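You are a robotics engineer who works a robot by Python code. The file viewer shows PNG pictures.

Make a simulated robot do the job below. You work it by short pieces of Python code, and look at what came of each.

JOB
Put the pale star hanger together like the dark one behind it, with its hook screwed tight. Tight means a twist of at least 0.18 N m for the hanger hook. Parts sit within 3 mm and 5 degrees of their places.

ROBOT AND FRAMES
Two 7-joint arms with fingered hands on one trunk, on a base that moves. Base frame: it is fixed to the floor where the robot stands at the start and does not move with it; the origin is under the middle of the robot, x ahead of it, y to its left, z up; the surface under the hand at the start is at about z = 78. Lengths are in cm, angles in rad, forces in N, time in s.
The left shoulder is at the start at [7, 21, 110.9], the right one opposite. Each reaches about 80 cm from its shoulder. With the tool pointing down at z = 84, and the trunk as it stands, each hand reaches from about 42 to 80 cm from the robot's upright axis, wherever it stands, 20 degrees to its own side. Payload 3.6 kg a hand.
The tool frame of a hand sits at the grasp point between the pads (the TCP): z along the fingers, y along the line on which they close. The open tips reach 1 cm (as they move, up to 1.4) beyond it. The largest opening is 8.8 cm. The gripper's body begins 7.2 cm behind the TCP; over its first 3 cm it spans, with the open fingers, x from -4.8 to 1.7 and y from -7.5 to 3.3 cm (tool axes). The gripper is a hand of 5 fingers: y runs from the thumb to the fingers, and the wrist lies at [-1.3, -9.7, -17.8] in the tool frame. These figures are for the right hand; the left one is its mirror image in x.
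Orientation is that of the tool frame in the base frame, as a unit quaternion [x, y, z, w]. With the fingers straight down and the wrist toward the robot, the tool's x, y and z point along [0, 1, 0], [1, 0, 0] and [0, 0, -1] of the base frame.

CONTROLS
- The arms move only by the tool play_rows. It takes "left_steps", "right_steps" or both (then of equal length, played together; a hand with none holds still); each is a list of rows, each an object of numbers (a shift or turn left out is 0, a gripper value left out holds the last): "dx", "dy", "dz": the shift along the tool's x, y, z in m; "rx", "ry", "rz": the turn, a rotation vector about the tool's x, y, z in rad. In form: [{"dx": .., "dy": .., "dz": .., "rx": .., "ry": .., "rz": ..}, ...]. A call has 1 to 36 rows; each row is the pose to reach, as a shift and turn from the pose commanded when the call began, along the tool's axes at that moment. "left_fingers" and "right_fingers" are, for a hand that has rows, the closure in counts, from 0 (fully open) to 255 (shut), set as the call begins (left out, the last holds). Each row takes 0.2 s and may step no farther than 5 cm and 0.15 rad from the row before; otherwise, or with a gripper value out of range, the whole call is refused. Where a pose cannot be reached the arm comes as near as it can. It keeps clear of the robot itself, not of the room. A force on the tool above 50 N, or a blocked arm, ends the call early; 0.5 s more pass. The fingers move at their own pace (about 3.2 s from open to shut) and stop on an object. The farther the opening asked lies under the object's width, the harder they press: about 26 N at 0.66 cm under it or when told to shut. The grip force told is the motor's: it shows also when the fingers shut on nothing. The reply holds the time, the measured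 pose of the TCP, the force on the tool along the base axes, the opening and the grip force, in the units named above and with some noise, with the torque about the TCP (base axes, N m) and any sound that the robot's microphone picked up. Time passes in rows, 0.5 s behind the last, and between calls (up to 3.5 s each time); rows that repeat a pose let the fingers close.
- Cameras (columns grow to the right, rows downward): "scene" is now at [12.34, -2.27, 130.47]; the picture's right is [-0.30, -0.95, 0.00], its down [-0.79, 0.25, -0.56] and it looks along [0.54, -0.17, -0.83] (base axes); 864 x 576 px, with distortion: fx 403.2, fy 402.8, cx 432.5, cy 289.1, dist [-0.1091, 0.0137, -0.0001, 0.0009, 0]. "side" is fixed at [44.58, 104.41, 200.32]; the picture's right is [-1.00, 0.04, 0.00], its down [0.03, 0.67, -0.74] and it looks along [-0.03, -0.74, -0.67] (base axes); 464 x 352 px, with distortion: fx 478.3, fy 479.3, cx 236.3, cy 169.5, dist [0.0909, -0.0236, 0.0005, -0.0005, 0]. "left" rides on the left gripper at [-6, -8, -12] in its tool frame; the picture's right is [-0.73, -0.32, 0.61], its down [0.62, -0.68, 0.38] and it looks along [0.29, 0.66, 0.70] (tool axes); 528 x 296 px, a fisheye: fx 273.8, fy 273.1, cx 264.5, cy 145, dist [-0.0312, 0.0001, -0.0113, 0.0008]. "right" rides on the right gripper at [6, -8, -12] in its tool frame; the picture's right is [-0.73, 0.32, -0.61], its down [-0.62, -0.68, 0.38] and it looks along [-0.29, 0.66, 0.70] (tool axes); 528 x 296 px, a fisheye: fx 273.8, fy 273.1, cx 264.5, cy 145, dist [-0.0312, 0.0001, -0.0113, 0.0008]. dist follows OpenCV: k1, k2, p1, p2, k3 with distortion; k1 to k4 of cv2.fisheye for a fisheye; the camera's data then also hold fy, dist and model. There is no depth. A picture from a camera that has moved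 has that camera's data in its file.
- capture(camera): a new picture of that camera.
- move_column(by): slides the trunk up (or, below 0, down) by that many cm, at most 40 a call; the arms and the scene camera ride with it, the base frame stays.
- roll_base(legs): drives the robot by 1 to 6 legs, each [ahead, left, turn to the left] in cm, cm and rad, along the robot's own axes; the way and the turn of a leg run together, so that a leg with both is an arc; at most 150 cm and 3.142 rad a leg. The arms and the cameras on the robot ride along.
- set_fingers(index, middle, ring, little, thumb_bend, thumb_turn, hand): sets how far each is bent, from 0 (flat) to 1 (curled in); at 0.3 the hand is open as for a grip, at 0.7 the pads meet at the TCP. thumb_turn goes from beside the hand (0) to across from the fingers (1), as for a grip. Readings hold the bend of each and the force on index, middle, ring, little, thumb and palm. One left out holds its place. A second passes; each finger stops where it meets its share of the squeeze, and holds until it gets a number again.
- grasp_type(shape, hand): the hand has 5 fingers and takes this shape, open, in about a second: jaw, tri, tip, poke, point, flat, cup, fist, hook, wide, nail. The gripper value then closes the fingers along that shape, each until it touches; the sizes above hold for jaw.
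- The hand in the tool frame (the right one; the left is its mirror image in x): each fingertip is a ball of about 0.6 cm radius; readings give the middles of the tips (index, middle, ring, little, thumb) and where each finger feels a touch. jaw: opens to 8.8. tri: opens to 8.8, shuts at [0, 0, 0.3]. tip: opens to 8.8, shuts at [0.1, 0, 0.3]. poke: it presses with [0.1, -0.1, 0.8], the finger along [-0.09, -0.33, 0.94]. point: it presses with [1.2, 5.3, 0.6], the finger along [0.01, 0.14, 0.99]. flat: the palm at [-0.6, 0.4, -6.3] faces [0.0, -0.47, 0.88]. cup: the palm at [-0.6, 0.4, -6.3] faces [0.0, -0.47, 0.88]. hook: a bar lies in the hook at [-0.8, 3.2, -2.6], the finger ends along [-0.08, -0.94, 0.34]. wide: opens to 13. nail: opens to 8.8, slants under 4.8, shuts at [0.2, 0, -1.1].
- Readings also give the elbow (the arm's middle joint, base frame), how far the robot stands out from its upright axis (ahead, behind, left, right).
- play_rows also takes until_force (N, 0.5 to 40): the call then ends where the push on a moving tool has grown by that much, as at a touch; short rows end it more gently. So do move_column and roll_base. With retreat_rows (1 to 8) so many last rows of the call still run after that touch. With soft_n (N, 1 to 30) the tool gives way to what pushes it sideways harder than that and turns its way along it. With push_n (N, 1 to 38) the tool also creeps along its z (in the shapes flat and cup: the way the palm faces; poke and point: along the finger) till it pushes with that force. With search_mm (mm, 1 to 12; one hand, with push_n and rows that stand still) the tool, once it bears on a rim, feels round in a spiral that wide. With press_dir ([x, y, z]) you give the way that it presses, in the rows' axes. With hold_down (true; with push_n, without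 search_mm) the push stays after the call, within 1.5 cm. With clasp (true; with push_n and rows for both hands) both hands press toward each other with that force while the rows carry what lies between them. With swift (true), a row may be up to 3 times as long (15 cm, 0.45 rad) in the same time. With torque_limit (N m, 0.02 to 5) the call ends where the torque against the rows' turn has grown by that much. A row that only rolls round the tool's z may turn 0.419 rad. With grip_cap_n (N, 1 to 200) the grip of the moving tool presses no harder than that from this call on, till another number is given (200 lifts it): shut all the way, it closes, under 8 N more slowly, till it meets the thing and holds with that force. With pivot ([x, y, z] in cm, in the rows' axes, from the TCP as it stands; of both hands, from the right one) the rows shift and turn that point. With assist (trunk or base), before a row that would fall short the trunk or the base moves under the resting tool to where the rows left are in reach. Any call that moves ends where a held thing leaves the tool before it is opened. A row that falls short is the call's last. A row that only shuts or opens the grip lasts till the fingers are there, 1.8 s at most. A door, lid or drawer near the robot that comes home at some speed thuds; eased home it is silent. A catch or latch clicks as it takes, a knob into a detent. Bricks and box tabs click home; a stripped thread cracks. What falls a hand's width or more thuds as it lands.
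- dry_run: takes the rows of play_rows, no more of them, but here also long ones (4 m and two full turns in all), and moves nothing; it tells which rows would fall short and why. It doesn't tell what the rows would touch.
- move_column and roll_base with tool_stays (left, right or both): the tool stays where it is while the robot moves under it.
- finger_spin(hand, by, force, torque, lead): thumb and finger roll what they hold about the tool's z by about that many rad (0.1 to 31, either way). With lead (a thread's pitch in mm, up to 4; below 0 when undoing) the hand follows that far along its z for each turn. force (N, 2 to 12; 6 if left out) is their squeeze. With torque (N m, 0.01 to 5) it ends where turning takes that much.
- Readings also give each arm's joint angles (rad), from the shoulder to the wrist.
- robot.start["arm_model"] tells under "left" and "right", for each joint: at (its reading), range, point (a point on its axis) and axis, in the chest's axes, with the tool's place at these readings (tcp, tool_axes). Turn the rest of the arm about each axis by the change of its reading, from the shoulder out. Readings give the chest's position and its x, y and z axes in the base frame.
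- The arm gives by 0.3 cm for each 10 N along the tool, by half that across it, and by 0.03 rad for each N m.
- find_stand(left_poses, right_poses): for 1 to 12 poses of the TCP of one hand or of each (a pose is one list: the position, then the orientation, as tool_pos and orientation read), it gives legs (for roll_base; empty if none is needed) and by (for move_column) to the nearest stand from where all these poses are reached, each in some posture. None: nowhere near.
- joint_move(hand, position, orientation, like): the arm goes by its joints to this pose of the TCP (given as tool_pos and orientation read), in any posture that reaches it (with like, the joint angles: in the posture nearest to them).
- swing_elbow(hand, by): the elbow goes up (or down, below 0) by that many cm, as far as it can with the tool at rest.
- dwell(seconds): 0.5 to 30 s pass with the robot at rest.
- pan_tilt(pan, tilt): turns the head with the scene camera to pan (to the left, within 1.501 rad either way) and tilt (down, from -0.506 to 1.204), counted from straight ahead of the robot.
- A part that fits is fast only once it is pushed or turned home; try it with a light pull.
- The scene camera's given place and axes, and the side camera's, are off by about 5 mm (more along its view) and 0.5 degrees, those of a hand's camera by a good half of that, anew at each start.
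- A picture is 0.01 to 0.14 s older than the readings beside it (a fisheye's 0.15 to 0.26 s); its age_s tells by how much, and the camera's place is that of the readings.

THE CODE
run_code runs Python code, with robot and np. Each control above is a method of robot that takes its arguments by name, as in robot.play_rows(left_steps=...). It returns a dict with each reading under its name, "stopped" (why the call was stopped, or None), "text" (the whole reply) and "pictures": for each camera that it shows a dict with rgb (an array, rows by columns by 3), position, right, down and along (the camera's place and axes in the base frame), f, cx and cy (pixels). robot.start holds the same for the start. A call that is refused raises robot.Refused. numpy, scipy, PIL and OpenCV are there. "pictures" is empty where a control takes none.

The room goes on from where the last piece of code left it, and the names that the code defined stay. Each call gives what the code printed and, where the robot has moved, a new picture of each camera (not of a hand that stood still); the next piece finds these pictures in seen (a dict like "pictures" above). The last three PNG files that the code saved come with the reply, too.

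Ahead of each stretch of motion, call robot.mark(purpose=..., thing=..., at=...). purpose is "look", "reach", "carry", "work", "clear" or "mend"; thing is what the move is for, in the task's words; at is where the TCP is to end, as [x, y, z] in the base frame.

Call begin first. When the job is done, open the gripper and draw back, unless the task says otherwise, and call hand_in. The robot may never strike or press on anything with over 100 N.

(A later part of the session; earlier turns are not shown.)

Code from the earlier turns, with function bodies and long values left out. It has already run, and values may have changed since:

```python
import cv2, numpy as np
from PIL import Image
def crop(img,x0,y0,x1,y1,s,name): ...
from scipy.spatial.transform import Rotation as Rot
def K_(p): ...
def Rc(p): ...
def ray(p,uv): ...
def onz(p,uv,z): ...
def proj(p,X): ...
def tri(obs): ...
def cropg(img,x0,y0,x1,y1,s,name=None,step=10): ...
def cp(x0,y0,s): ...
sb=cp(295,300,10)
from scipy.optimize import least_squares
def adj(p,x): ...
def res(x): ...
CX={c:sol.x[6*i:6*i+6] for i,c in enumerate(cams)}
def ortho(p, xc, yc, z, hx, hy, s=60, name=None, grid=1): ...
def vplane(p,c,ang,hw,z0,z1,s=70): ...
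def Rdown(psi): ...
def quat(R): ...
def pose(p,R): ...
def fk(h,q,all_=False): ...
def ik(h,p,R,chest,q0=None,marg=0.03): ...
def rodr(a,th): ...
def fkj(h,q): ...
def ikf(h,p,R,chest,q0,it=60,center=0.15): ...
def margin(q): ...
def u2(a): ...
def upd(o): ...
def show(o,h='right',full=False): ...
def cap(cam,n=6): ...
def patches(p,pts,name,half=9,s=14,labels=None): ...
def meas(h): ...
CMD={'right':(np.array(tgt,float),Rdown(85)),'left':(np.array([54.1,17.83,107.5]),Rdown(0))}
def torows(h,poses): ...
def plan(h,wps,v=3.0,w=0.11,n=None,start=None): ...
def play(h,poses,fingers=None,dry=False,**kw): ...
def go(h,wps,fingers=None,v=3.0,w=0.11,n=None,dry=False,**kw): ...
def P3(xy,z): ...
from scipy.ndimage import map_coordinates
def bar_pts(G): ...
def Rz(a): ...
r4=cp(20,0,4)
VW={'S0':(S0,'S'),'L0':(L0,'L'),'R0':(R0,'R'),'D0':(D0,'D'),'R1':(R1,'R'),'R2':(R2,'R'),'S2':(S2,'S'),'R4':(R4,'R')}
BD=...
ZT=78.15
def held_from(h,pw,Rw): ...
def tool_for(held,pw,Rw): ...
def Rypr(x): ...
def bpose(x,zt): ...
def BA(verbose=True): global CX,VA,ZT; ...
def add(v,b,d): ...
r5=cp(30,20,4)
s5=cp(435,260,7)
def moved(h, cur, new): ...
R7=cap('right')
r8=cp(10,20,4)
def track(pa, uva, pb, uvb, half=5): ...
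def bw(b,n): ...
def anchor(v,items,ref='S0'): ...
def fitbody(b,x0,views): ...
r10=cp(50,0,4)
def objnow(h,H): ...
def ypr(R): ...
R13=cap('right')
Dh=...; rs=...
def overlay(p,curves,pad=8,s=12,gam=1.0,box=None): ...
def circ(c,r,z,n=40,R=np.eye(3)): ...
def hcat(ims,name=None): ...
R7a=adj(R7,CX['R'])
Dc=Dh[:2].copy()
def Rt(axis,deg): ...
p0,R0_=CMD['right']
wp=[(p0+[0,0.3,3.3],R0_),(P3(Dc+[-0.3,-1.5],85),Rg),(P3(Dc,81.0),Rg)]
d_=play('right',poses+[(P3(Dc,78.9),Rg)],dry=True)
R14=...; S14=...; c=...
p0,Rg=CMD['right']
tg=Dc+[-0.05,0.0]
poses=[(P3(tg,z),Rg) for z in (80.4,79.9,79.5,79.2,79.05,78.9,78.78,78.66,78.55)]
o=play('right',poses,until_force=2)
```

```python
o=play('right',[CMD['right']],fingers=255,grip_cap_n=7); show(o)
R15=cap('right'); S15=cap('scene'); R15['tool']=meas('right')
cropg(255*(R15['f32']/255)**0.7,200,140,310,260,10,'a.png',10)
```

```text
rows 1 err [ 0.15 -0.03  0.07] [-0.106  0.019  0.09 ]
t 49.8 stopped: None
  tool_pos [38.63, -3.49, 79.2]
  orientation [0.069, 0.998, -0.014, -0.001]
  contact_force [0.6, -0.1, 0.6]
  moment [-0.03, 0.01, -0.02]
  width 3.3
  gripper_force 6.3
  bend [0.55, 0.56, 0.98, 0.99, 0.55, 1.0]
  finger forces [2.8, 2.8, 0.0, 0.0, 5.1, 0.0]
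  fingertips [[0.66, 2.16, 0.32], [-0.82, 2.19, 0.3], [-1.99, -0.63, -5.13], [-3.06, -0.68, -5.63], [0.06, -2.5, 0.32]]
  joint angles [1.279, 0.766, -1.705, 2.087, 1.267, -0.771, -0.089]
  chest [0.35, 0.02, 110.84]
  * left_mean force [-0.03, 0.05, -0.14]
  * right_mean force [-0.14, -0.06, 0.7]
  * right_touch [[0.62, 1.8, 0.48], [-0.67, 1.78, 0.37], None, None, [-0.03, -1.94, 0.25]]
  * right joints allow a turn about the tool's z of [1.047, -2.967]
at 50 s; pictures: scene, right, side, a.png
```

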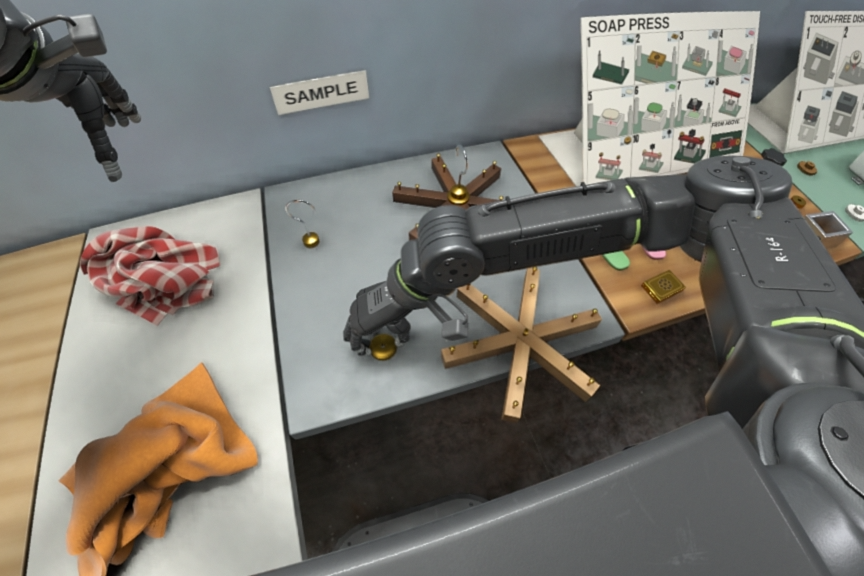

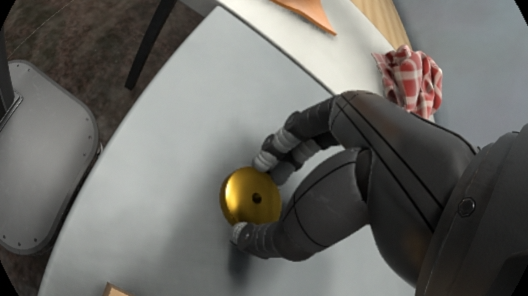

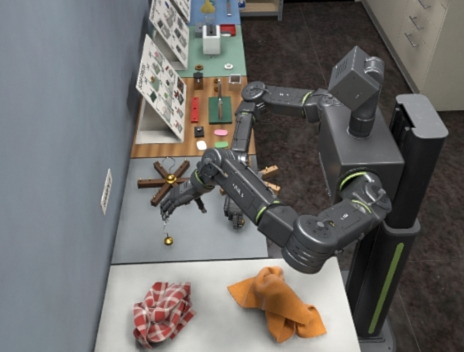

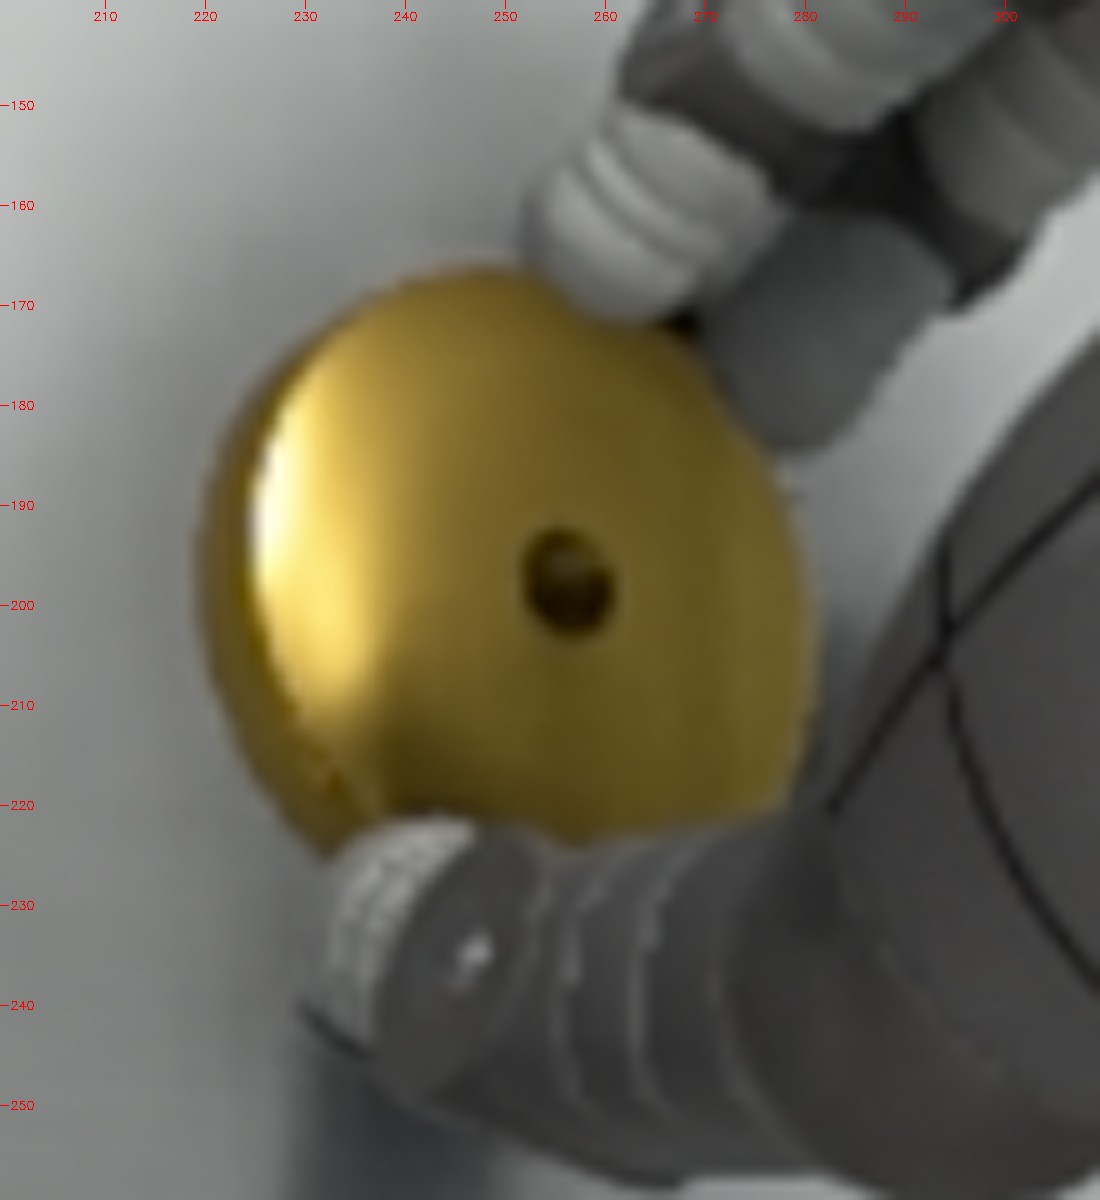

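```python
VW['S14']=(S14,'S')
add('S14','B2',{'1':s5(120,622),'2':s5(284,579),'3':s5(978,395),'4':s5(1120,357)})
add('S14','M6',{'1':s5(699,63),'2':s5(681,184),'3':s5(590,834),'4':s5(564,1004)})
add('S14','T5',{'1':s5(231,167),'2':s5(352,259),'3':s5(953,730),'4':s5(1096,845)})
BD['B2']=np.array([33.7,-23,88.6]);BD['M6']=np.array([33.7,-23,-31.4]);BD['T5']=np.array([33.7,-23,28.6])
anchor('S14',[('Sa','1'),('Sa','2'),('Sb','1'),('Sb','2'),('Sc','1'),('Sc','2')])
for b in ('B2','M6','T5'): fitbody(b,BD[b],['S14'])
Bc=BD['B2'][:2].copy()
robot.mark(purpose='carry',thing='brass disc of the pale hanger',at=[float(Bc[0]),float(Bc[1]),81.5])
p0,R0_=CMD['right']
o=play('right',[(p0+[0,0,z],R0_) for z in (0.3,0.9,1.7)]); show(o)
if o['right_finger forces'][4]>2 and o['right_width']>2.8:
    Rf=Rdown(68)@Rt('x',1.5)
    wp=[(p0+[0,-1,5.5],R0_),(P3(Bc+[0.3,1.5],85.5),Rf),(P3(Bc,83.8),Rf)]
    poses=plan('right',wp,v=2.2)
    d_=play('right',poses+[(P3(Bc,81.3),Rf)],dry=True)
    if d_['text'].startswith('every'):
        o=play('right',poses); show(o)
R16=cap('right'); S16=cap('scene'); R16['tool']=meas('right')
cropg(255*(R16['f32']/255)**0.7,50,0,410,296,4,'a.png',20)
cropg(S16['f32'],435,260,610,425,7,'b.png',10)
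cropg(255*(R16['f32']/255)**0.7,200,140,310,260,10,'c.png',10)
```

```text
Sa 1 [ 0.058 -0.268] 0.99; Sa 2 [ 0.105 -0.1  ] 1.0; Sb 1 [-0.011  0.056] 0.99; Sb 2 [0.002 0.002] 1.0; Sc 1 [-0.015 -0.014] 1.0; Sc 2 [0.11  0.044] 1.0; 
B2 [ 33.708 -23.022  88.549] 0.07229510956528884
M6 [ 33.703 -22.987 -31.534] 0.1846131885939144
T5 [ 33.727 -22.98   28.009] 0.27938331944318406
rows 3 err [ 0.23 -0.09  0.03] [-0.106  0.019  0.09 ]
t 51.0 stopped: None
  tool_pos [38.71, -3.55, 80.86]
  orientation [0.069, 0.998, -0.014, -0.001]
  contact_force [0.4, -0.1, -0.5]
  moment [0.0, -0.03, 0.0]
  width 2.76
  gripper_force 7.0
  bend [0.58, 0.58, 1.0, 1.0, 0.57, 1.0]
  finger forces [2.2, 2.4, 0.0, 0.0, 5.0, 0.0]
  fingertips [[0.67, 2.0, 0.29], [-0.71, 1.86, 0.33], [-2.14, -0.4, -5.47], [-3.06, -0.48, -5.81], [0.0, -2.11, 0.21]]
  joint angles [1.309, 0.777, -1.684, 2.115, 1.299, -0.799, -0.079]
  chest [0.35, 0.01, 110.84]
  * right_touch [[0.6, 1.51, 0.4], [-0.67, 1.54, 0.32], None, None, [-0.19, -2.18, 0.94]]
  * right joints allow a turn about the tool's z of [1.047, -2.967]
at 51 s; pictures: scene, right, side, a.png, b.png, c.png
```

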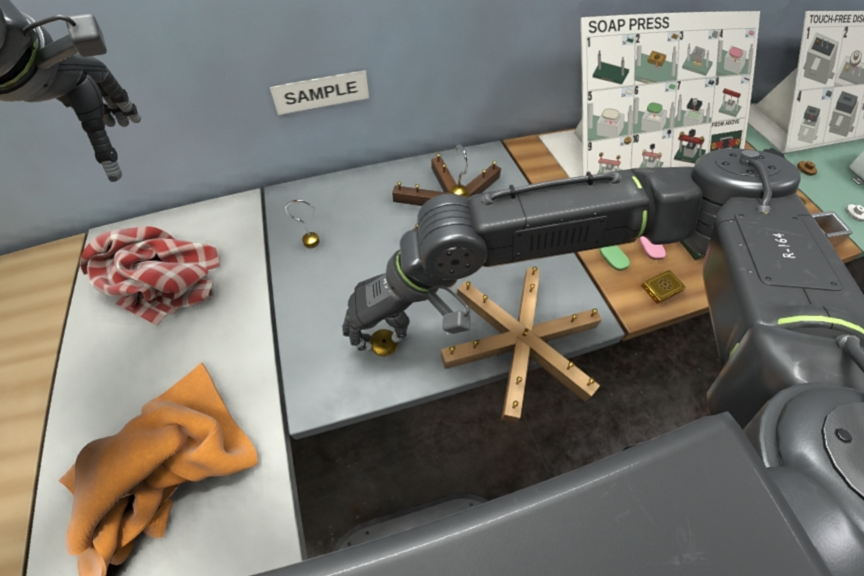

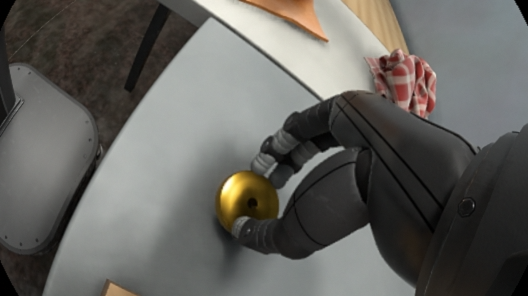

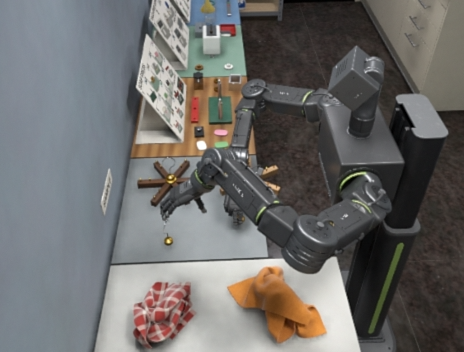

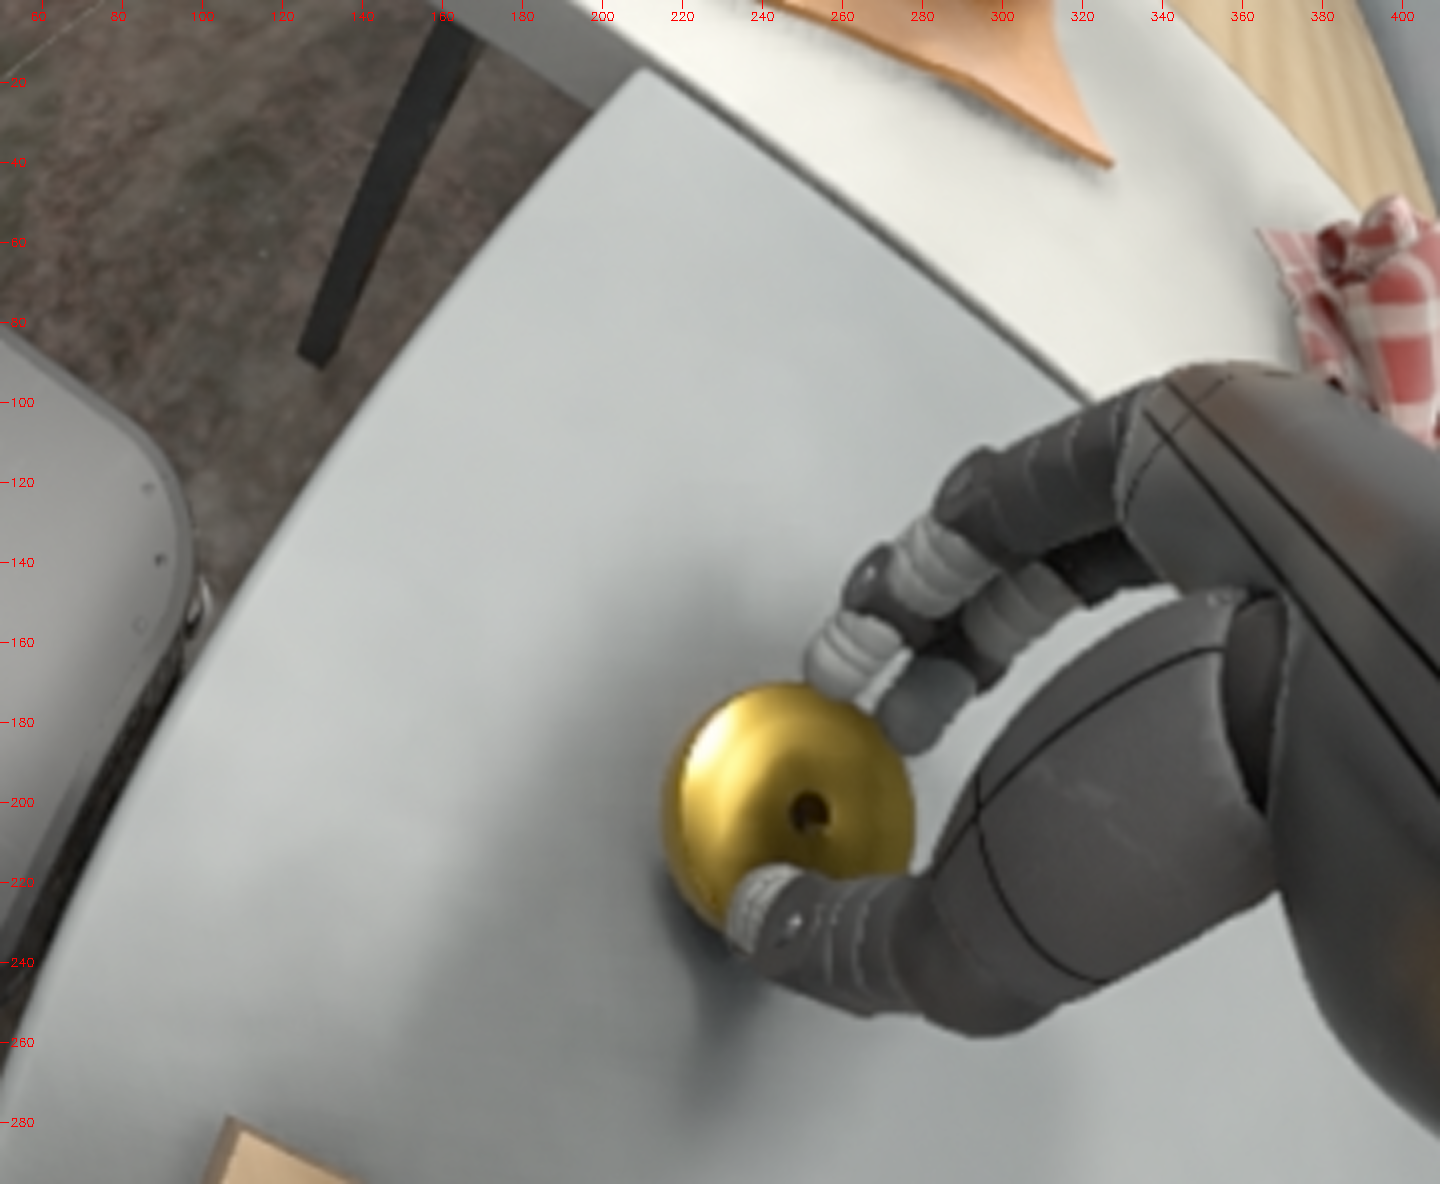

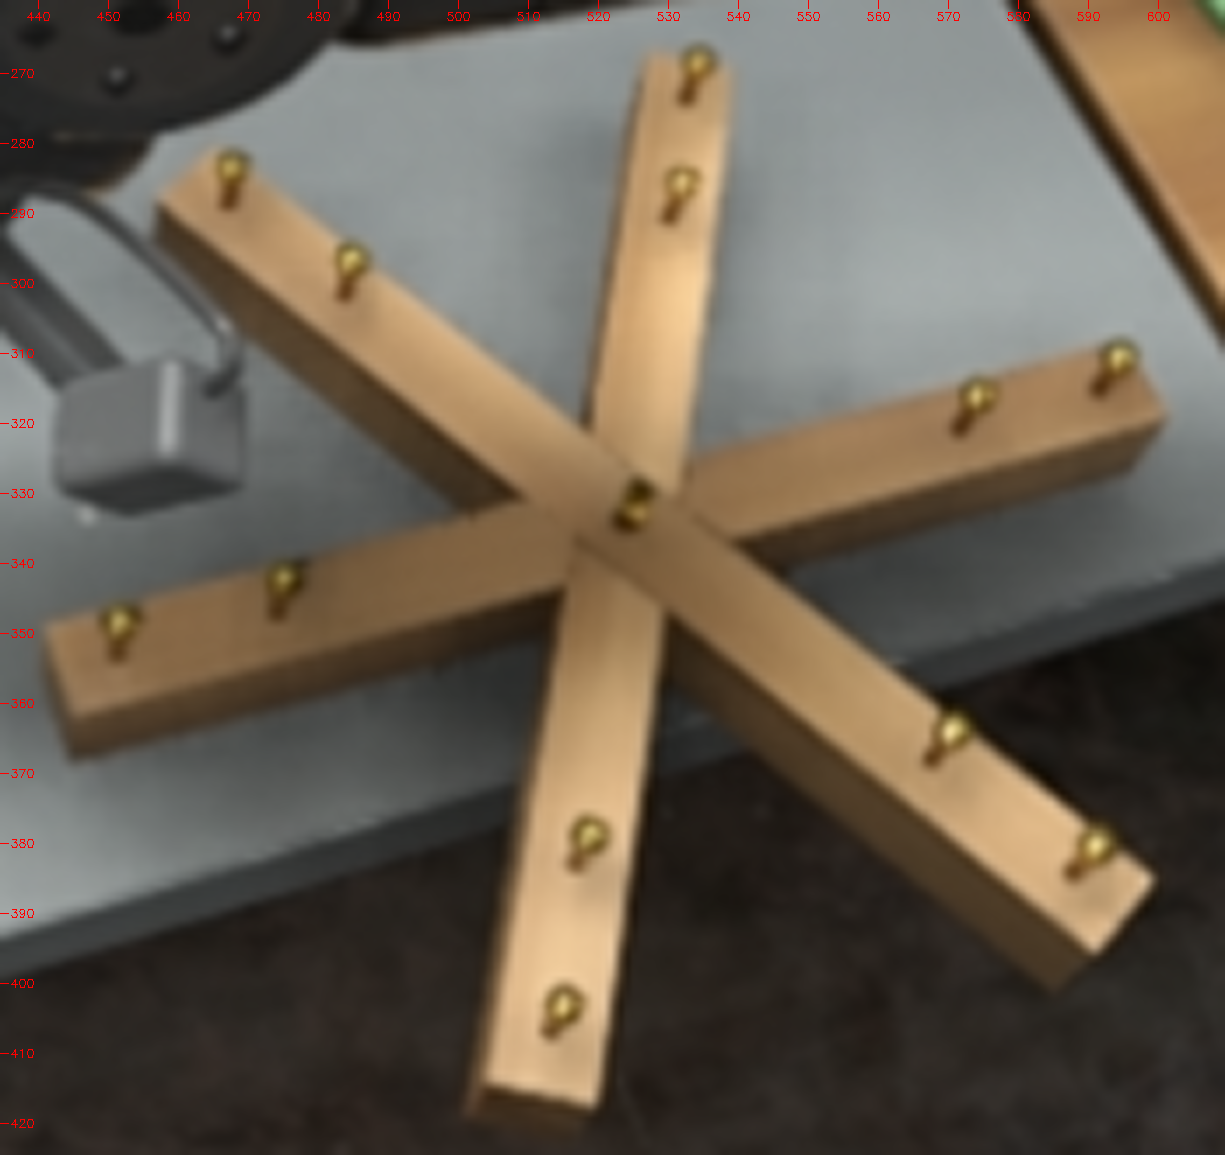

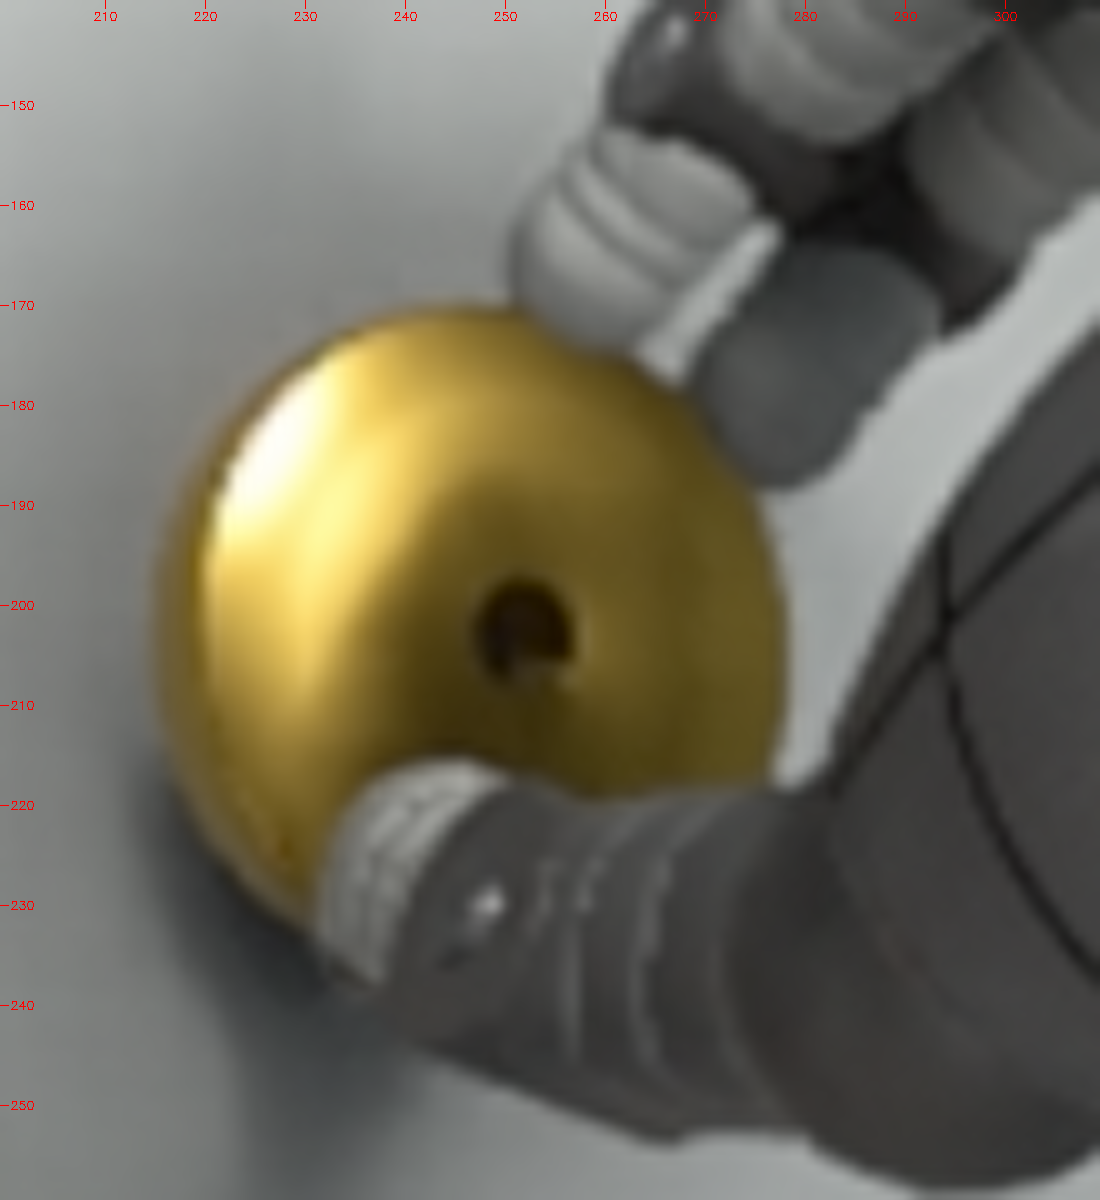

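```python
o=upd(robot.dwell(seconds=1.0)); show(o)
R17=cap('right'); S17=cap('scene'); R17['tool']=meas('right')
hcat([cropg(255*(R16['f32']/255)**0.7,205,150,295,250,7),cropg(255*(R17['f32']/255)**0.7,205,150,295,250,7)],'a.png')
cropg(255*(S17['f32']/255)**0.7,340,305,425,370,14,'b.png',10)
```

```text
t 52.0 stopped: None
  tool_pos [38.71, -3.55, 80.86]
  orientation [0.069, 0.998, -0.014, -0.001]
  contact_force [0.3, 0.5, 0.9]
  moment [0.02, 0.0, -0.02]
  width 2.67
  gripper_force 6.8
  bend [0.59, 0.59, 1.0, 1.0, 0.57, 1.0]
  finger forces [2.9, 3.1, 0.1, 0.1, 6.5, 0.0]
  fingertips [[0.84, 1.81, 0.3], [-0.68, 1.78, 0.32], [-2.05, -0.43, -5.5], [-3.06, -0.48, -5.81], [-0.07, -2.1, 0.35]]
  joint angles [1.309, 0.777, -1.684, 2.115, 1.297, -0.799, -0.079]
  chest [0.35, 0.01, 110.84]
  * left_mean force [-0.09, 0.17, 0.03]
  * right_mean force [-0.08, 0.04, -0.66]
  * right_touch [[0.54, 1.45, 0.42], [-0.6, 1.43, 0.38], None, None, [-0.17, -2.27, 0.89]]
at 52 s; pictures: scene, side, a.png, b.png
```

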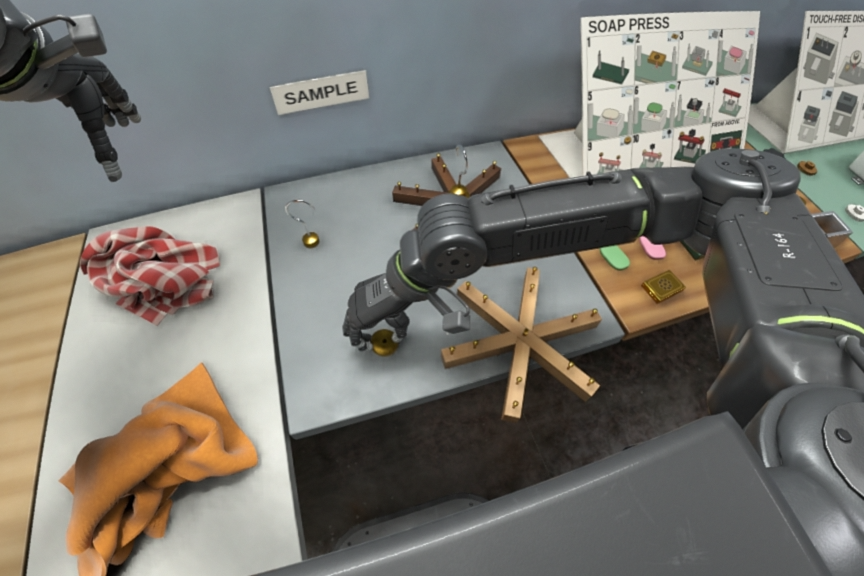

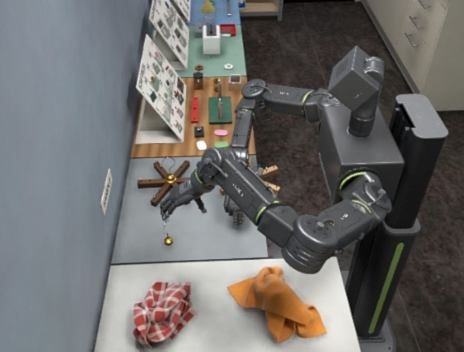

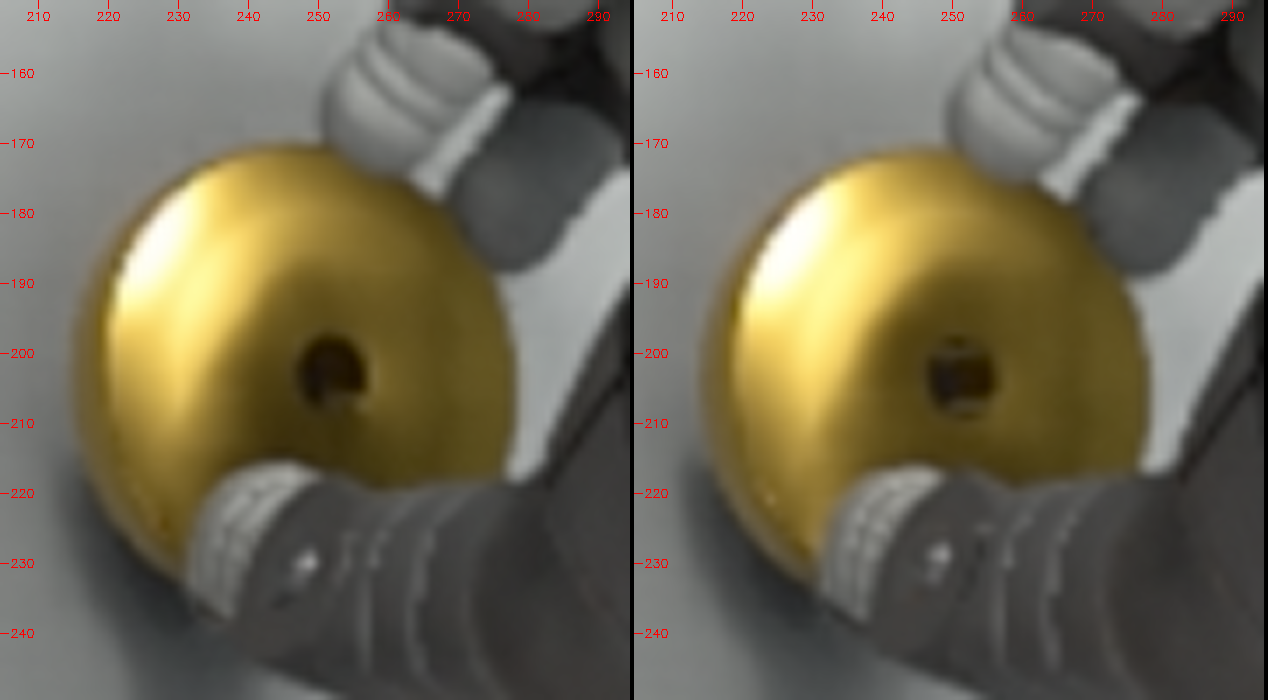

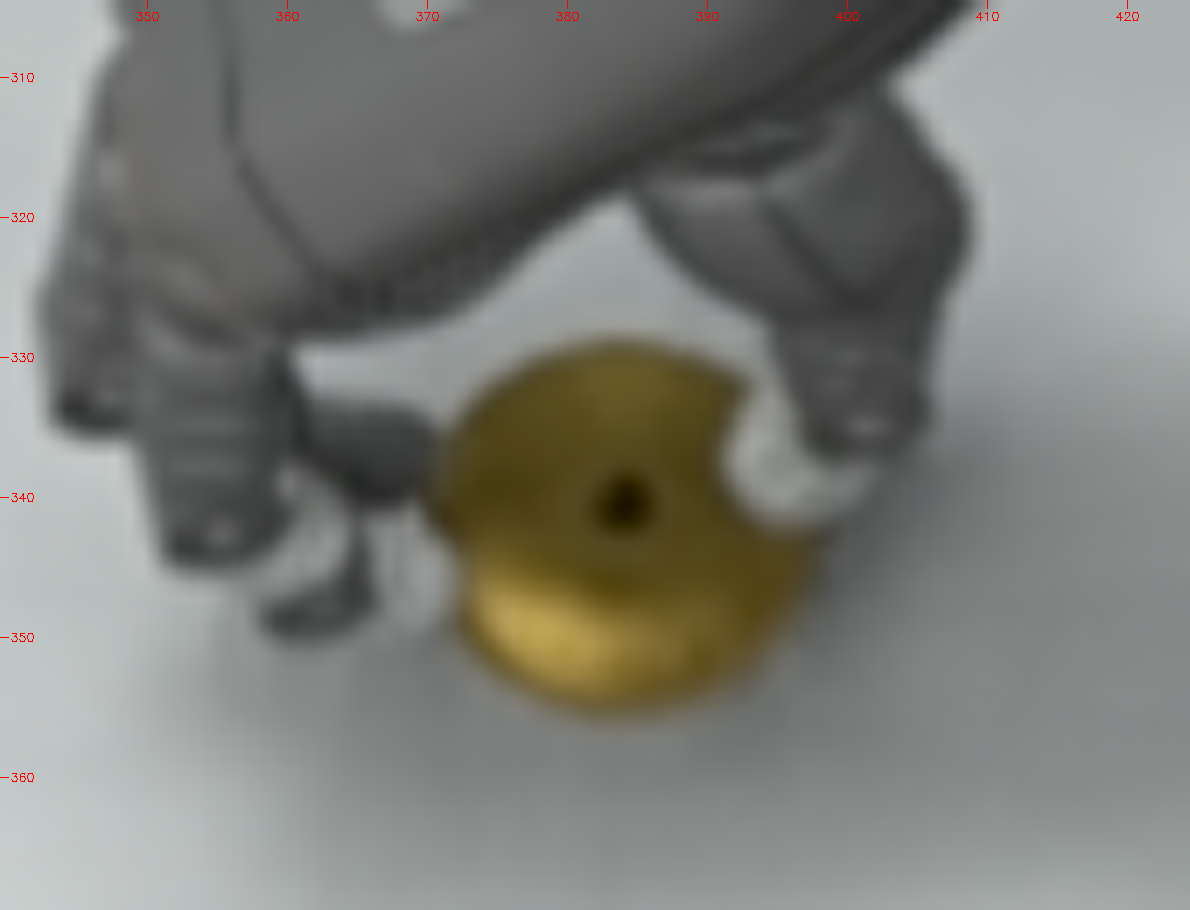

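```python
from scipy.spatial import ConvexHull
def gold_edge(p,c0,r0,angs,rng=0.3):
    f=p['f32']; sat=(f[...,0]-f[...,2])/(f.sum(-1)+15)
    pts=[]
    for a in np.radians(angs):
        rr=np.arange(r0*(1-rng),r0*(1+rng),0.1); x=c0[0]+rr*np.cos(a); y=c0[1]+rr*np.sin(a)
        s_=map_coordinates(sat,[y,x],order=1); b=map_coordinates(f[...,2],[y,x],order=1)
        idx=np.where(s_>0.12)[0]
        if len(idx)==0 or idx[-1]>len(rr)-22 or idx[-1]<22: continue
        i=idx[-1]; lo=b[i-20]; hi=b[i+20]
        if hi-lo<12: continue
        seg=b[i-20:i+21]; j=np.where(seg<(lo+hi)/2)[0][-1]+i-20
        pts.append((x[j]+0.05*np.cos(a),y[j]+0.05*np.sin(a)))
    return np.array(pts)
def hull_dist(uv,pts):
    eq=ConvexHull(uv).equations; return (pts@eq[:,:2].T+eq[:,2]).max(1)
def Rtilt(a): return Rot.from_rotvec([np.radians(a[0]),np.radians(a[1]),0]).as_matrix()
DG=dict(r=1.99,h=0.52,t=0.8)
def disc_pts(c,R,g_=None):
    g_=g_ or DG; return np.vstack([circ(c,g_['r'],0,72,R),circ(c,g_['r'],g_['h'],72,R)])
def fit_disc(views,x0):
    def f(x):
        R=Rtilt(x[3:5]); out=[]
        for p,e,h in views:
            if e is not None: out+=list(hull_dist(proj(p,disc_pts(x[:3],R)),e))
            if h is not None: out+=list(2*(proj(p,x[:3]+R@[0,0,DG['t']])[0]-h))
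        return np.array(out)
    s=least_squares(f,x0,loss='soft_l1',f_scale=0.4,diff_step=None,x_scale=[.1,.1,.1,1,1]); print('disc',s.x,'rms',s.fun.std().round(2)); return s.x
def showfit(p,curves,e,**kw):
    d=ray(p,e); return overlay(p,curves+[np.array(p['position'])+10*d],**kw)
R14a=adj(R14,CX['R']); S14a=adj(S14,CX['S']); R17a=adj(R17,CX['R']); S17a=adj(S17,CX['S'])
c=P3(Dc,ZT); uvc=proj(R14a,c+[0,0,0.8])[0]+[-2.2,0.3]
e14=gold_edge(R14,proj(R14a,c+[0,0,.25])[0]+[-2,0],29,np.r_[110:420:6]); es14=gold_edge(S14,proj(S14a,c+[0,0,.25])[0],13.7,np.r_[0:360:10])
x=fit_disc([(R14a,e14,uvc),(S14a,es14,None)],np.r_[c,0,0])
x=fit_disc([(R14a,e14,uvc)],np.r_[c,0,0])
e17=gold_edge(R17,(245.5,203),32,np.r_[130:272:5,325:380:5]); es17=gold_edge(S17,(383.8,342.3),13.7,np.r_[20:145:8,215:305:8])
s17=cp(340,305,14)
x=fit_disc([(R17a,e17,(251.3,203.5))],np.r_[38.7,-3.7,79.8,10,0])
x=fit_disc([(R17a,e17,(251.3,203.5)),(S17a,es17,s17(625,505))],np.r_[38.7,-3.7,79.8,10,0])
R_=Rtilt(x[3:])
cv=[circ(x[:3],DG['r'],0,40,R_),circ(x[:3],DG['r'],DG['h'],40,R_),circ(x[:3],0.3,0.8,12,R_)]
hcat([showfit(R17a,cv,e17,s=9,gam=0.7),showfit(S17a,cv,es17,s=14,gam=0.7)],'a.png'); xD=x
```

```text
disc [38.581 -3.643 77.765  0.658 -0.673] rms 0.36
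disc [38.557 -3.659 77.797  0.551 -0.332] rms 0.15
disc [38.718 -3.845 79.351  8.818 -5.184] rms 0.37
disc [38.764 -3.759 79.229 10.576 -5.382] rms 0.38
at 52 s; pictures: a.png
```

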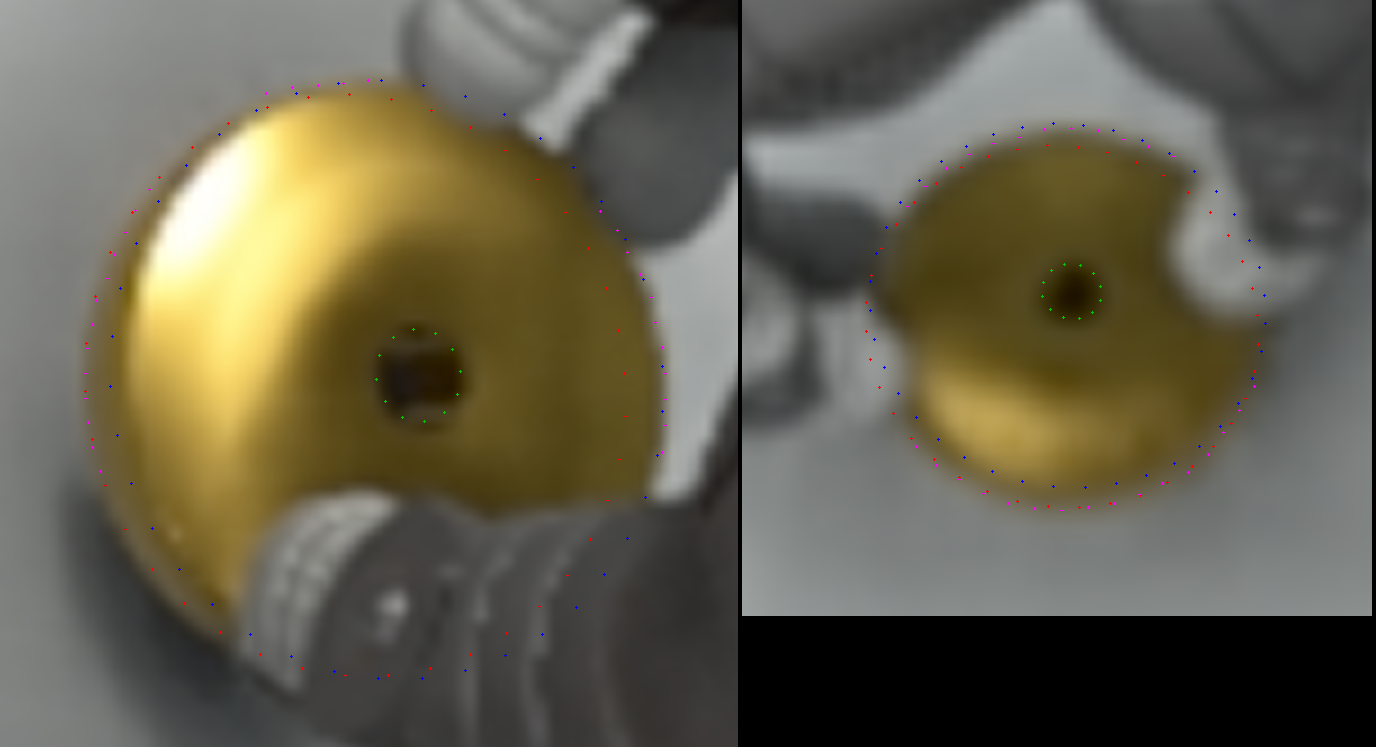

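```python
DG['r']=1.975
HD=held_from('right',np.array([38.74,-3.80,79.33]),Rtilt([9.7,-5.0]))
def upright(H,psi,pos):
    # tool pose that holds the object's z upright, with the tool's y toward psi
    R=Rdown(psi); ax=(R@H[1])[:,2]; v=np.cross(ax,[0,0,1]); s_=np.linalg.norm(v)
    R=Rot.from_rotvec(v/max(s_,1e-9)*np.arcsin(s_)).as_matrix()@R
    return np.array(pos)-R@H[0],R
pf,Rf=upright(HD,68,P3(Bc,82.4)); print(pf,Rf)
p0,R0_=CMD['right']
wp=[(p0+[0,-1,3.6],R0_),(pf+[0.3,2.0,0.9],Rf),(pf,Rf)]
poses=plan('right',wp,v=1.8)
d_=play('right',poses+[(pf-[0,0,2.2],Rf)],dry=True)
if d_['text'].startswith('every'):
    o=play('right',poses); show(o)
R18=cap('right'); S18=cap('scene'); R18['tool']=meas('right')
cropg(255*(R18['f32']/255)**0.7,50,0,410,296,4,'a.png',20)
cropg(S18['f32'],435,260,610,425,7,'b.png',10)
cropg(255*(R18['f32']/255)**0.7,200,140,310,260,10,'c.png',10)
```

```text
[ 33.929 -22.557  83.863] [[-0.923  0.36  -0.135]
 [ 0.38   0.91  -0.168]
 [ 0.063 -0.206 -0.977]]
every row is in reach
right fingertips at the last pose, as now bent (base frame): [[33.8, -20.8, 81.0], [35.2, -21.4, 80.9], [36.5, -23.0, 86.9], [37.5, -23.4, 87.3], [33.2, -24.7, 81.7]]
rows 15 err [ 0.061 -0.203 -0.213] [-0.033  0.014 -0.144]
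t 55.6 stopped: None
  tool_pos [33.99, -22.76, 83.65]
  orientation [0.191, 0.976, -0.096, -0.051]
  contact_force [0.6, 0.2, -1.3]
  moment [-0.02, 0.0, 0.04]
  width 2.64
  gripper_force 6.5
  bend [0.58, 0.58, 1.0, 1.0, 0.57, 1.0]
  finger forces [3.5, 3.5, 0.0, 0.0, 7.0, 0.0]
  fingertips [[0.62, 1.92, 0.27], [-0.66, 1.89, 0.33], [-2.05, -0.43, -5.5], [-3.06, -0.48, -5.81], [-0.07, -2.1, 0.35]]
  joint angles [1.375, 1.395, -1.66, 2.33, 1.527, -0.981, -0.278]
  chest [0.24, -0.02, 110.84]
  * right_touch [[0.55, 1.46, 0.46], [-0.64, 1.55, 0.38], None, None, [-0.2, -2.3, 0.95]]
  * right joints allow a turn about the tool's z of [0.524, -1.92]
at 56 s; pictures: scene, right, side, a.png, b.png, c.png
```

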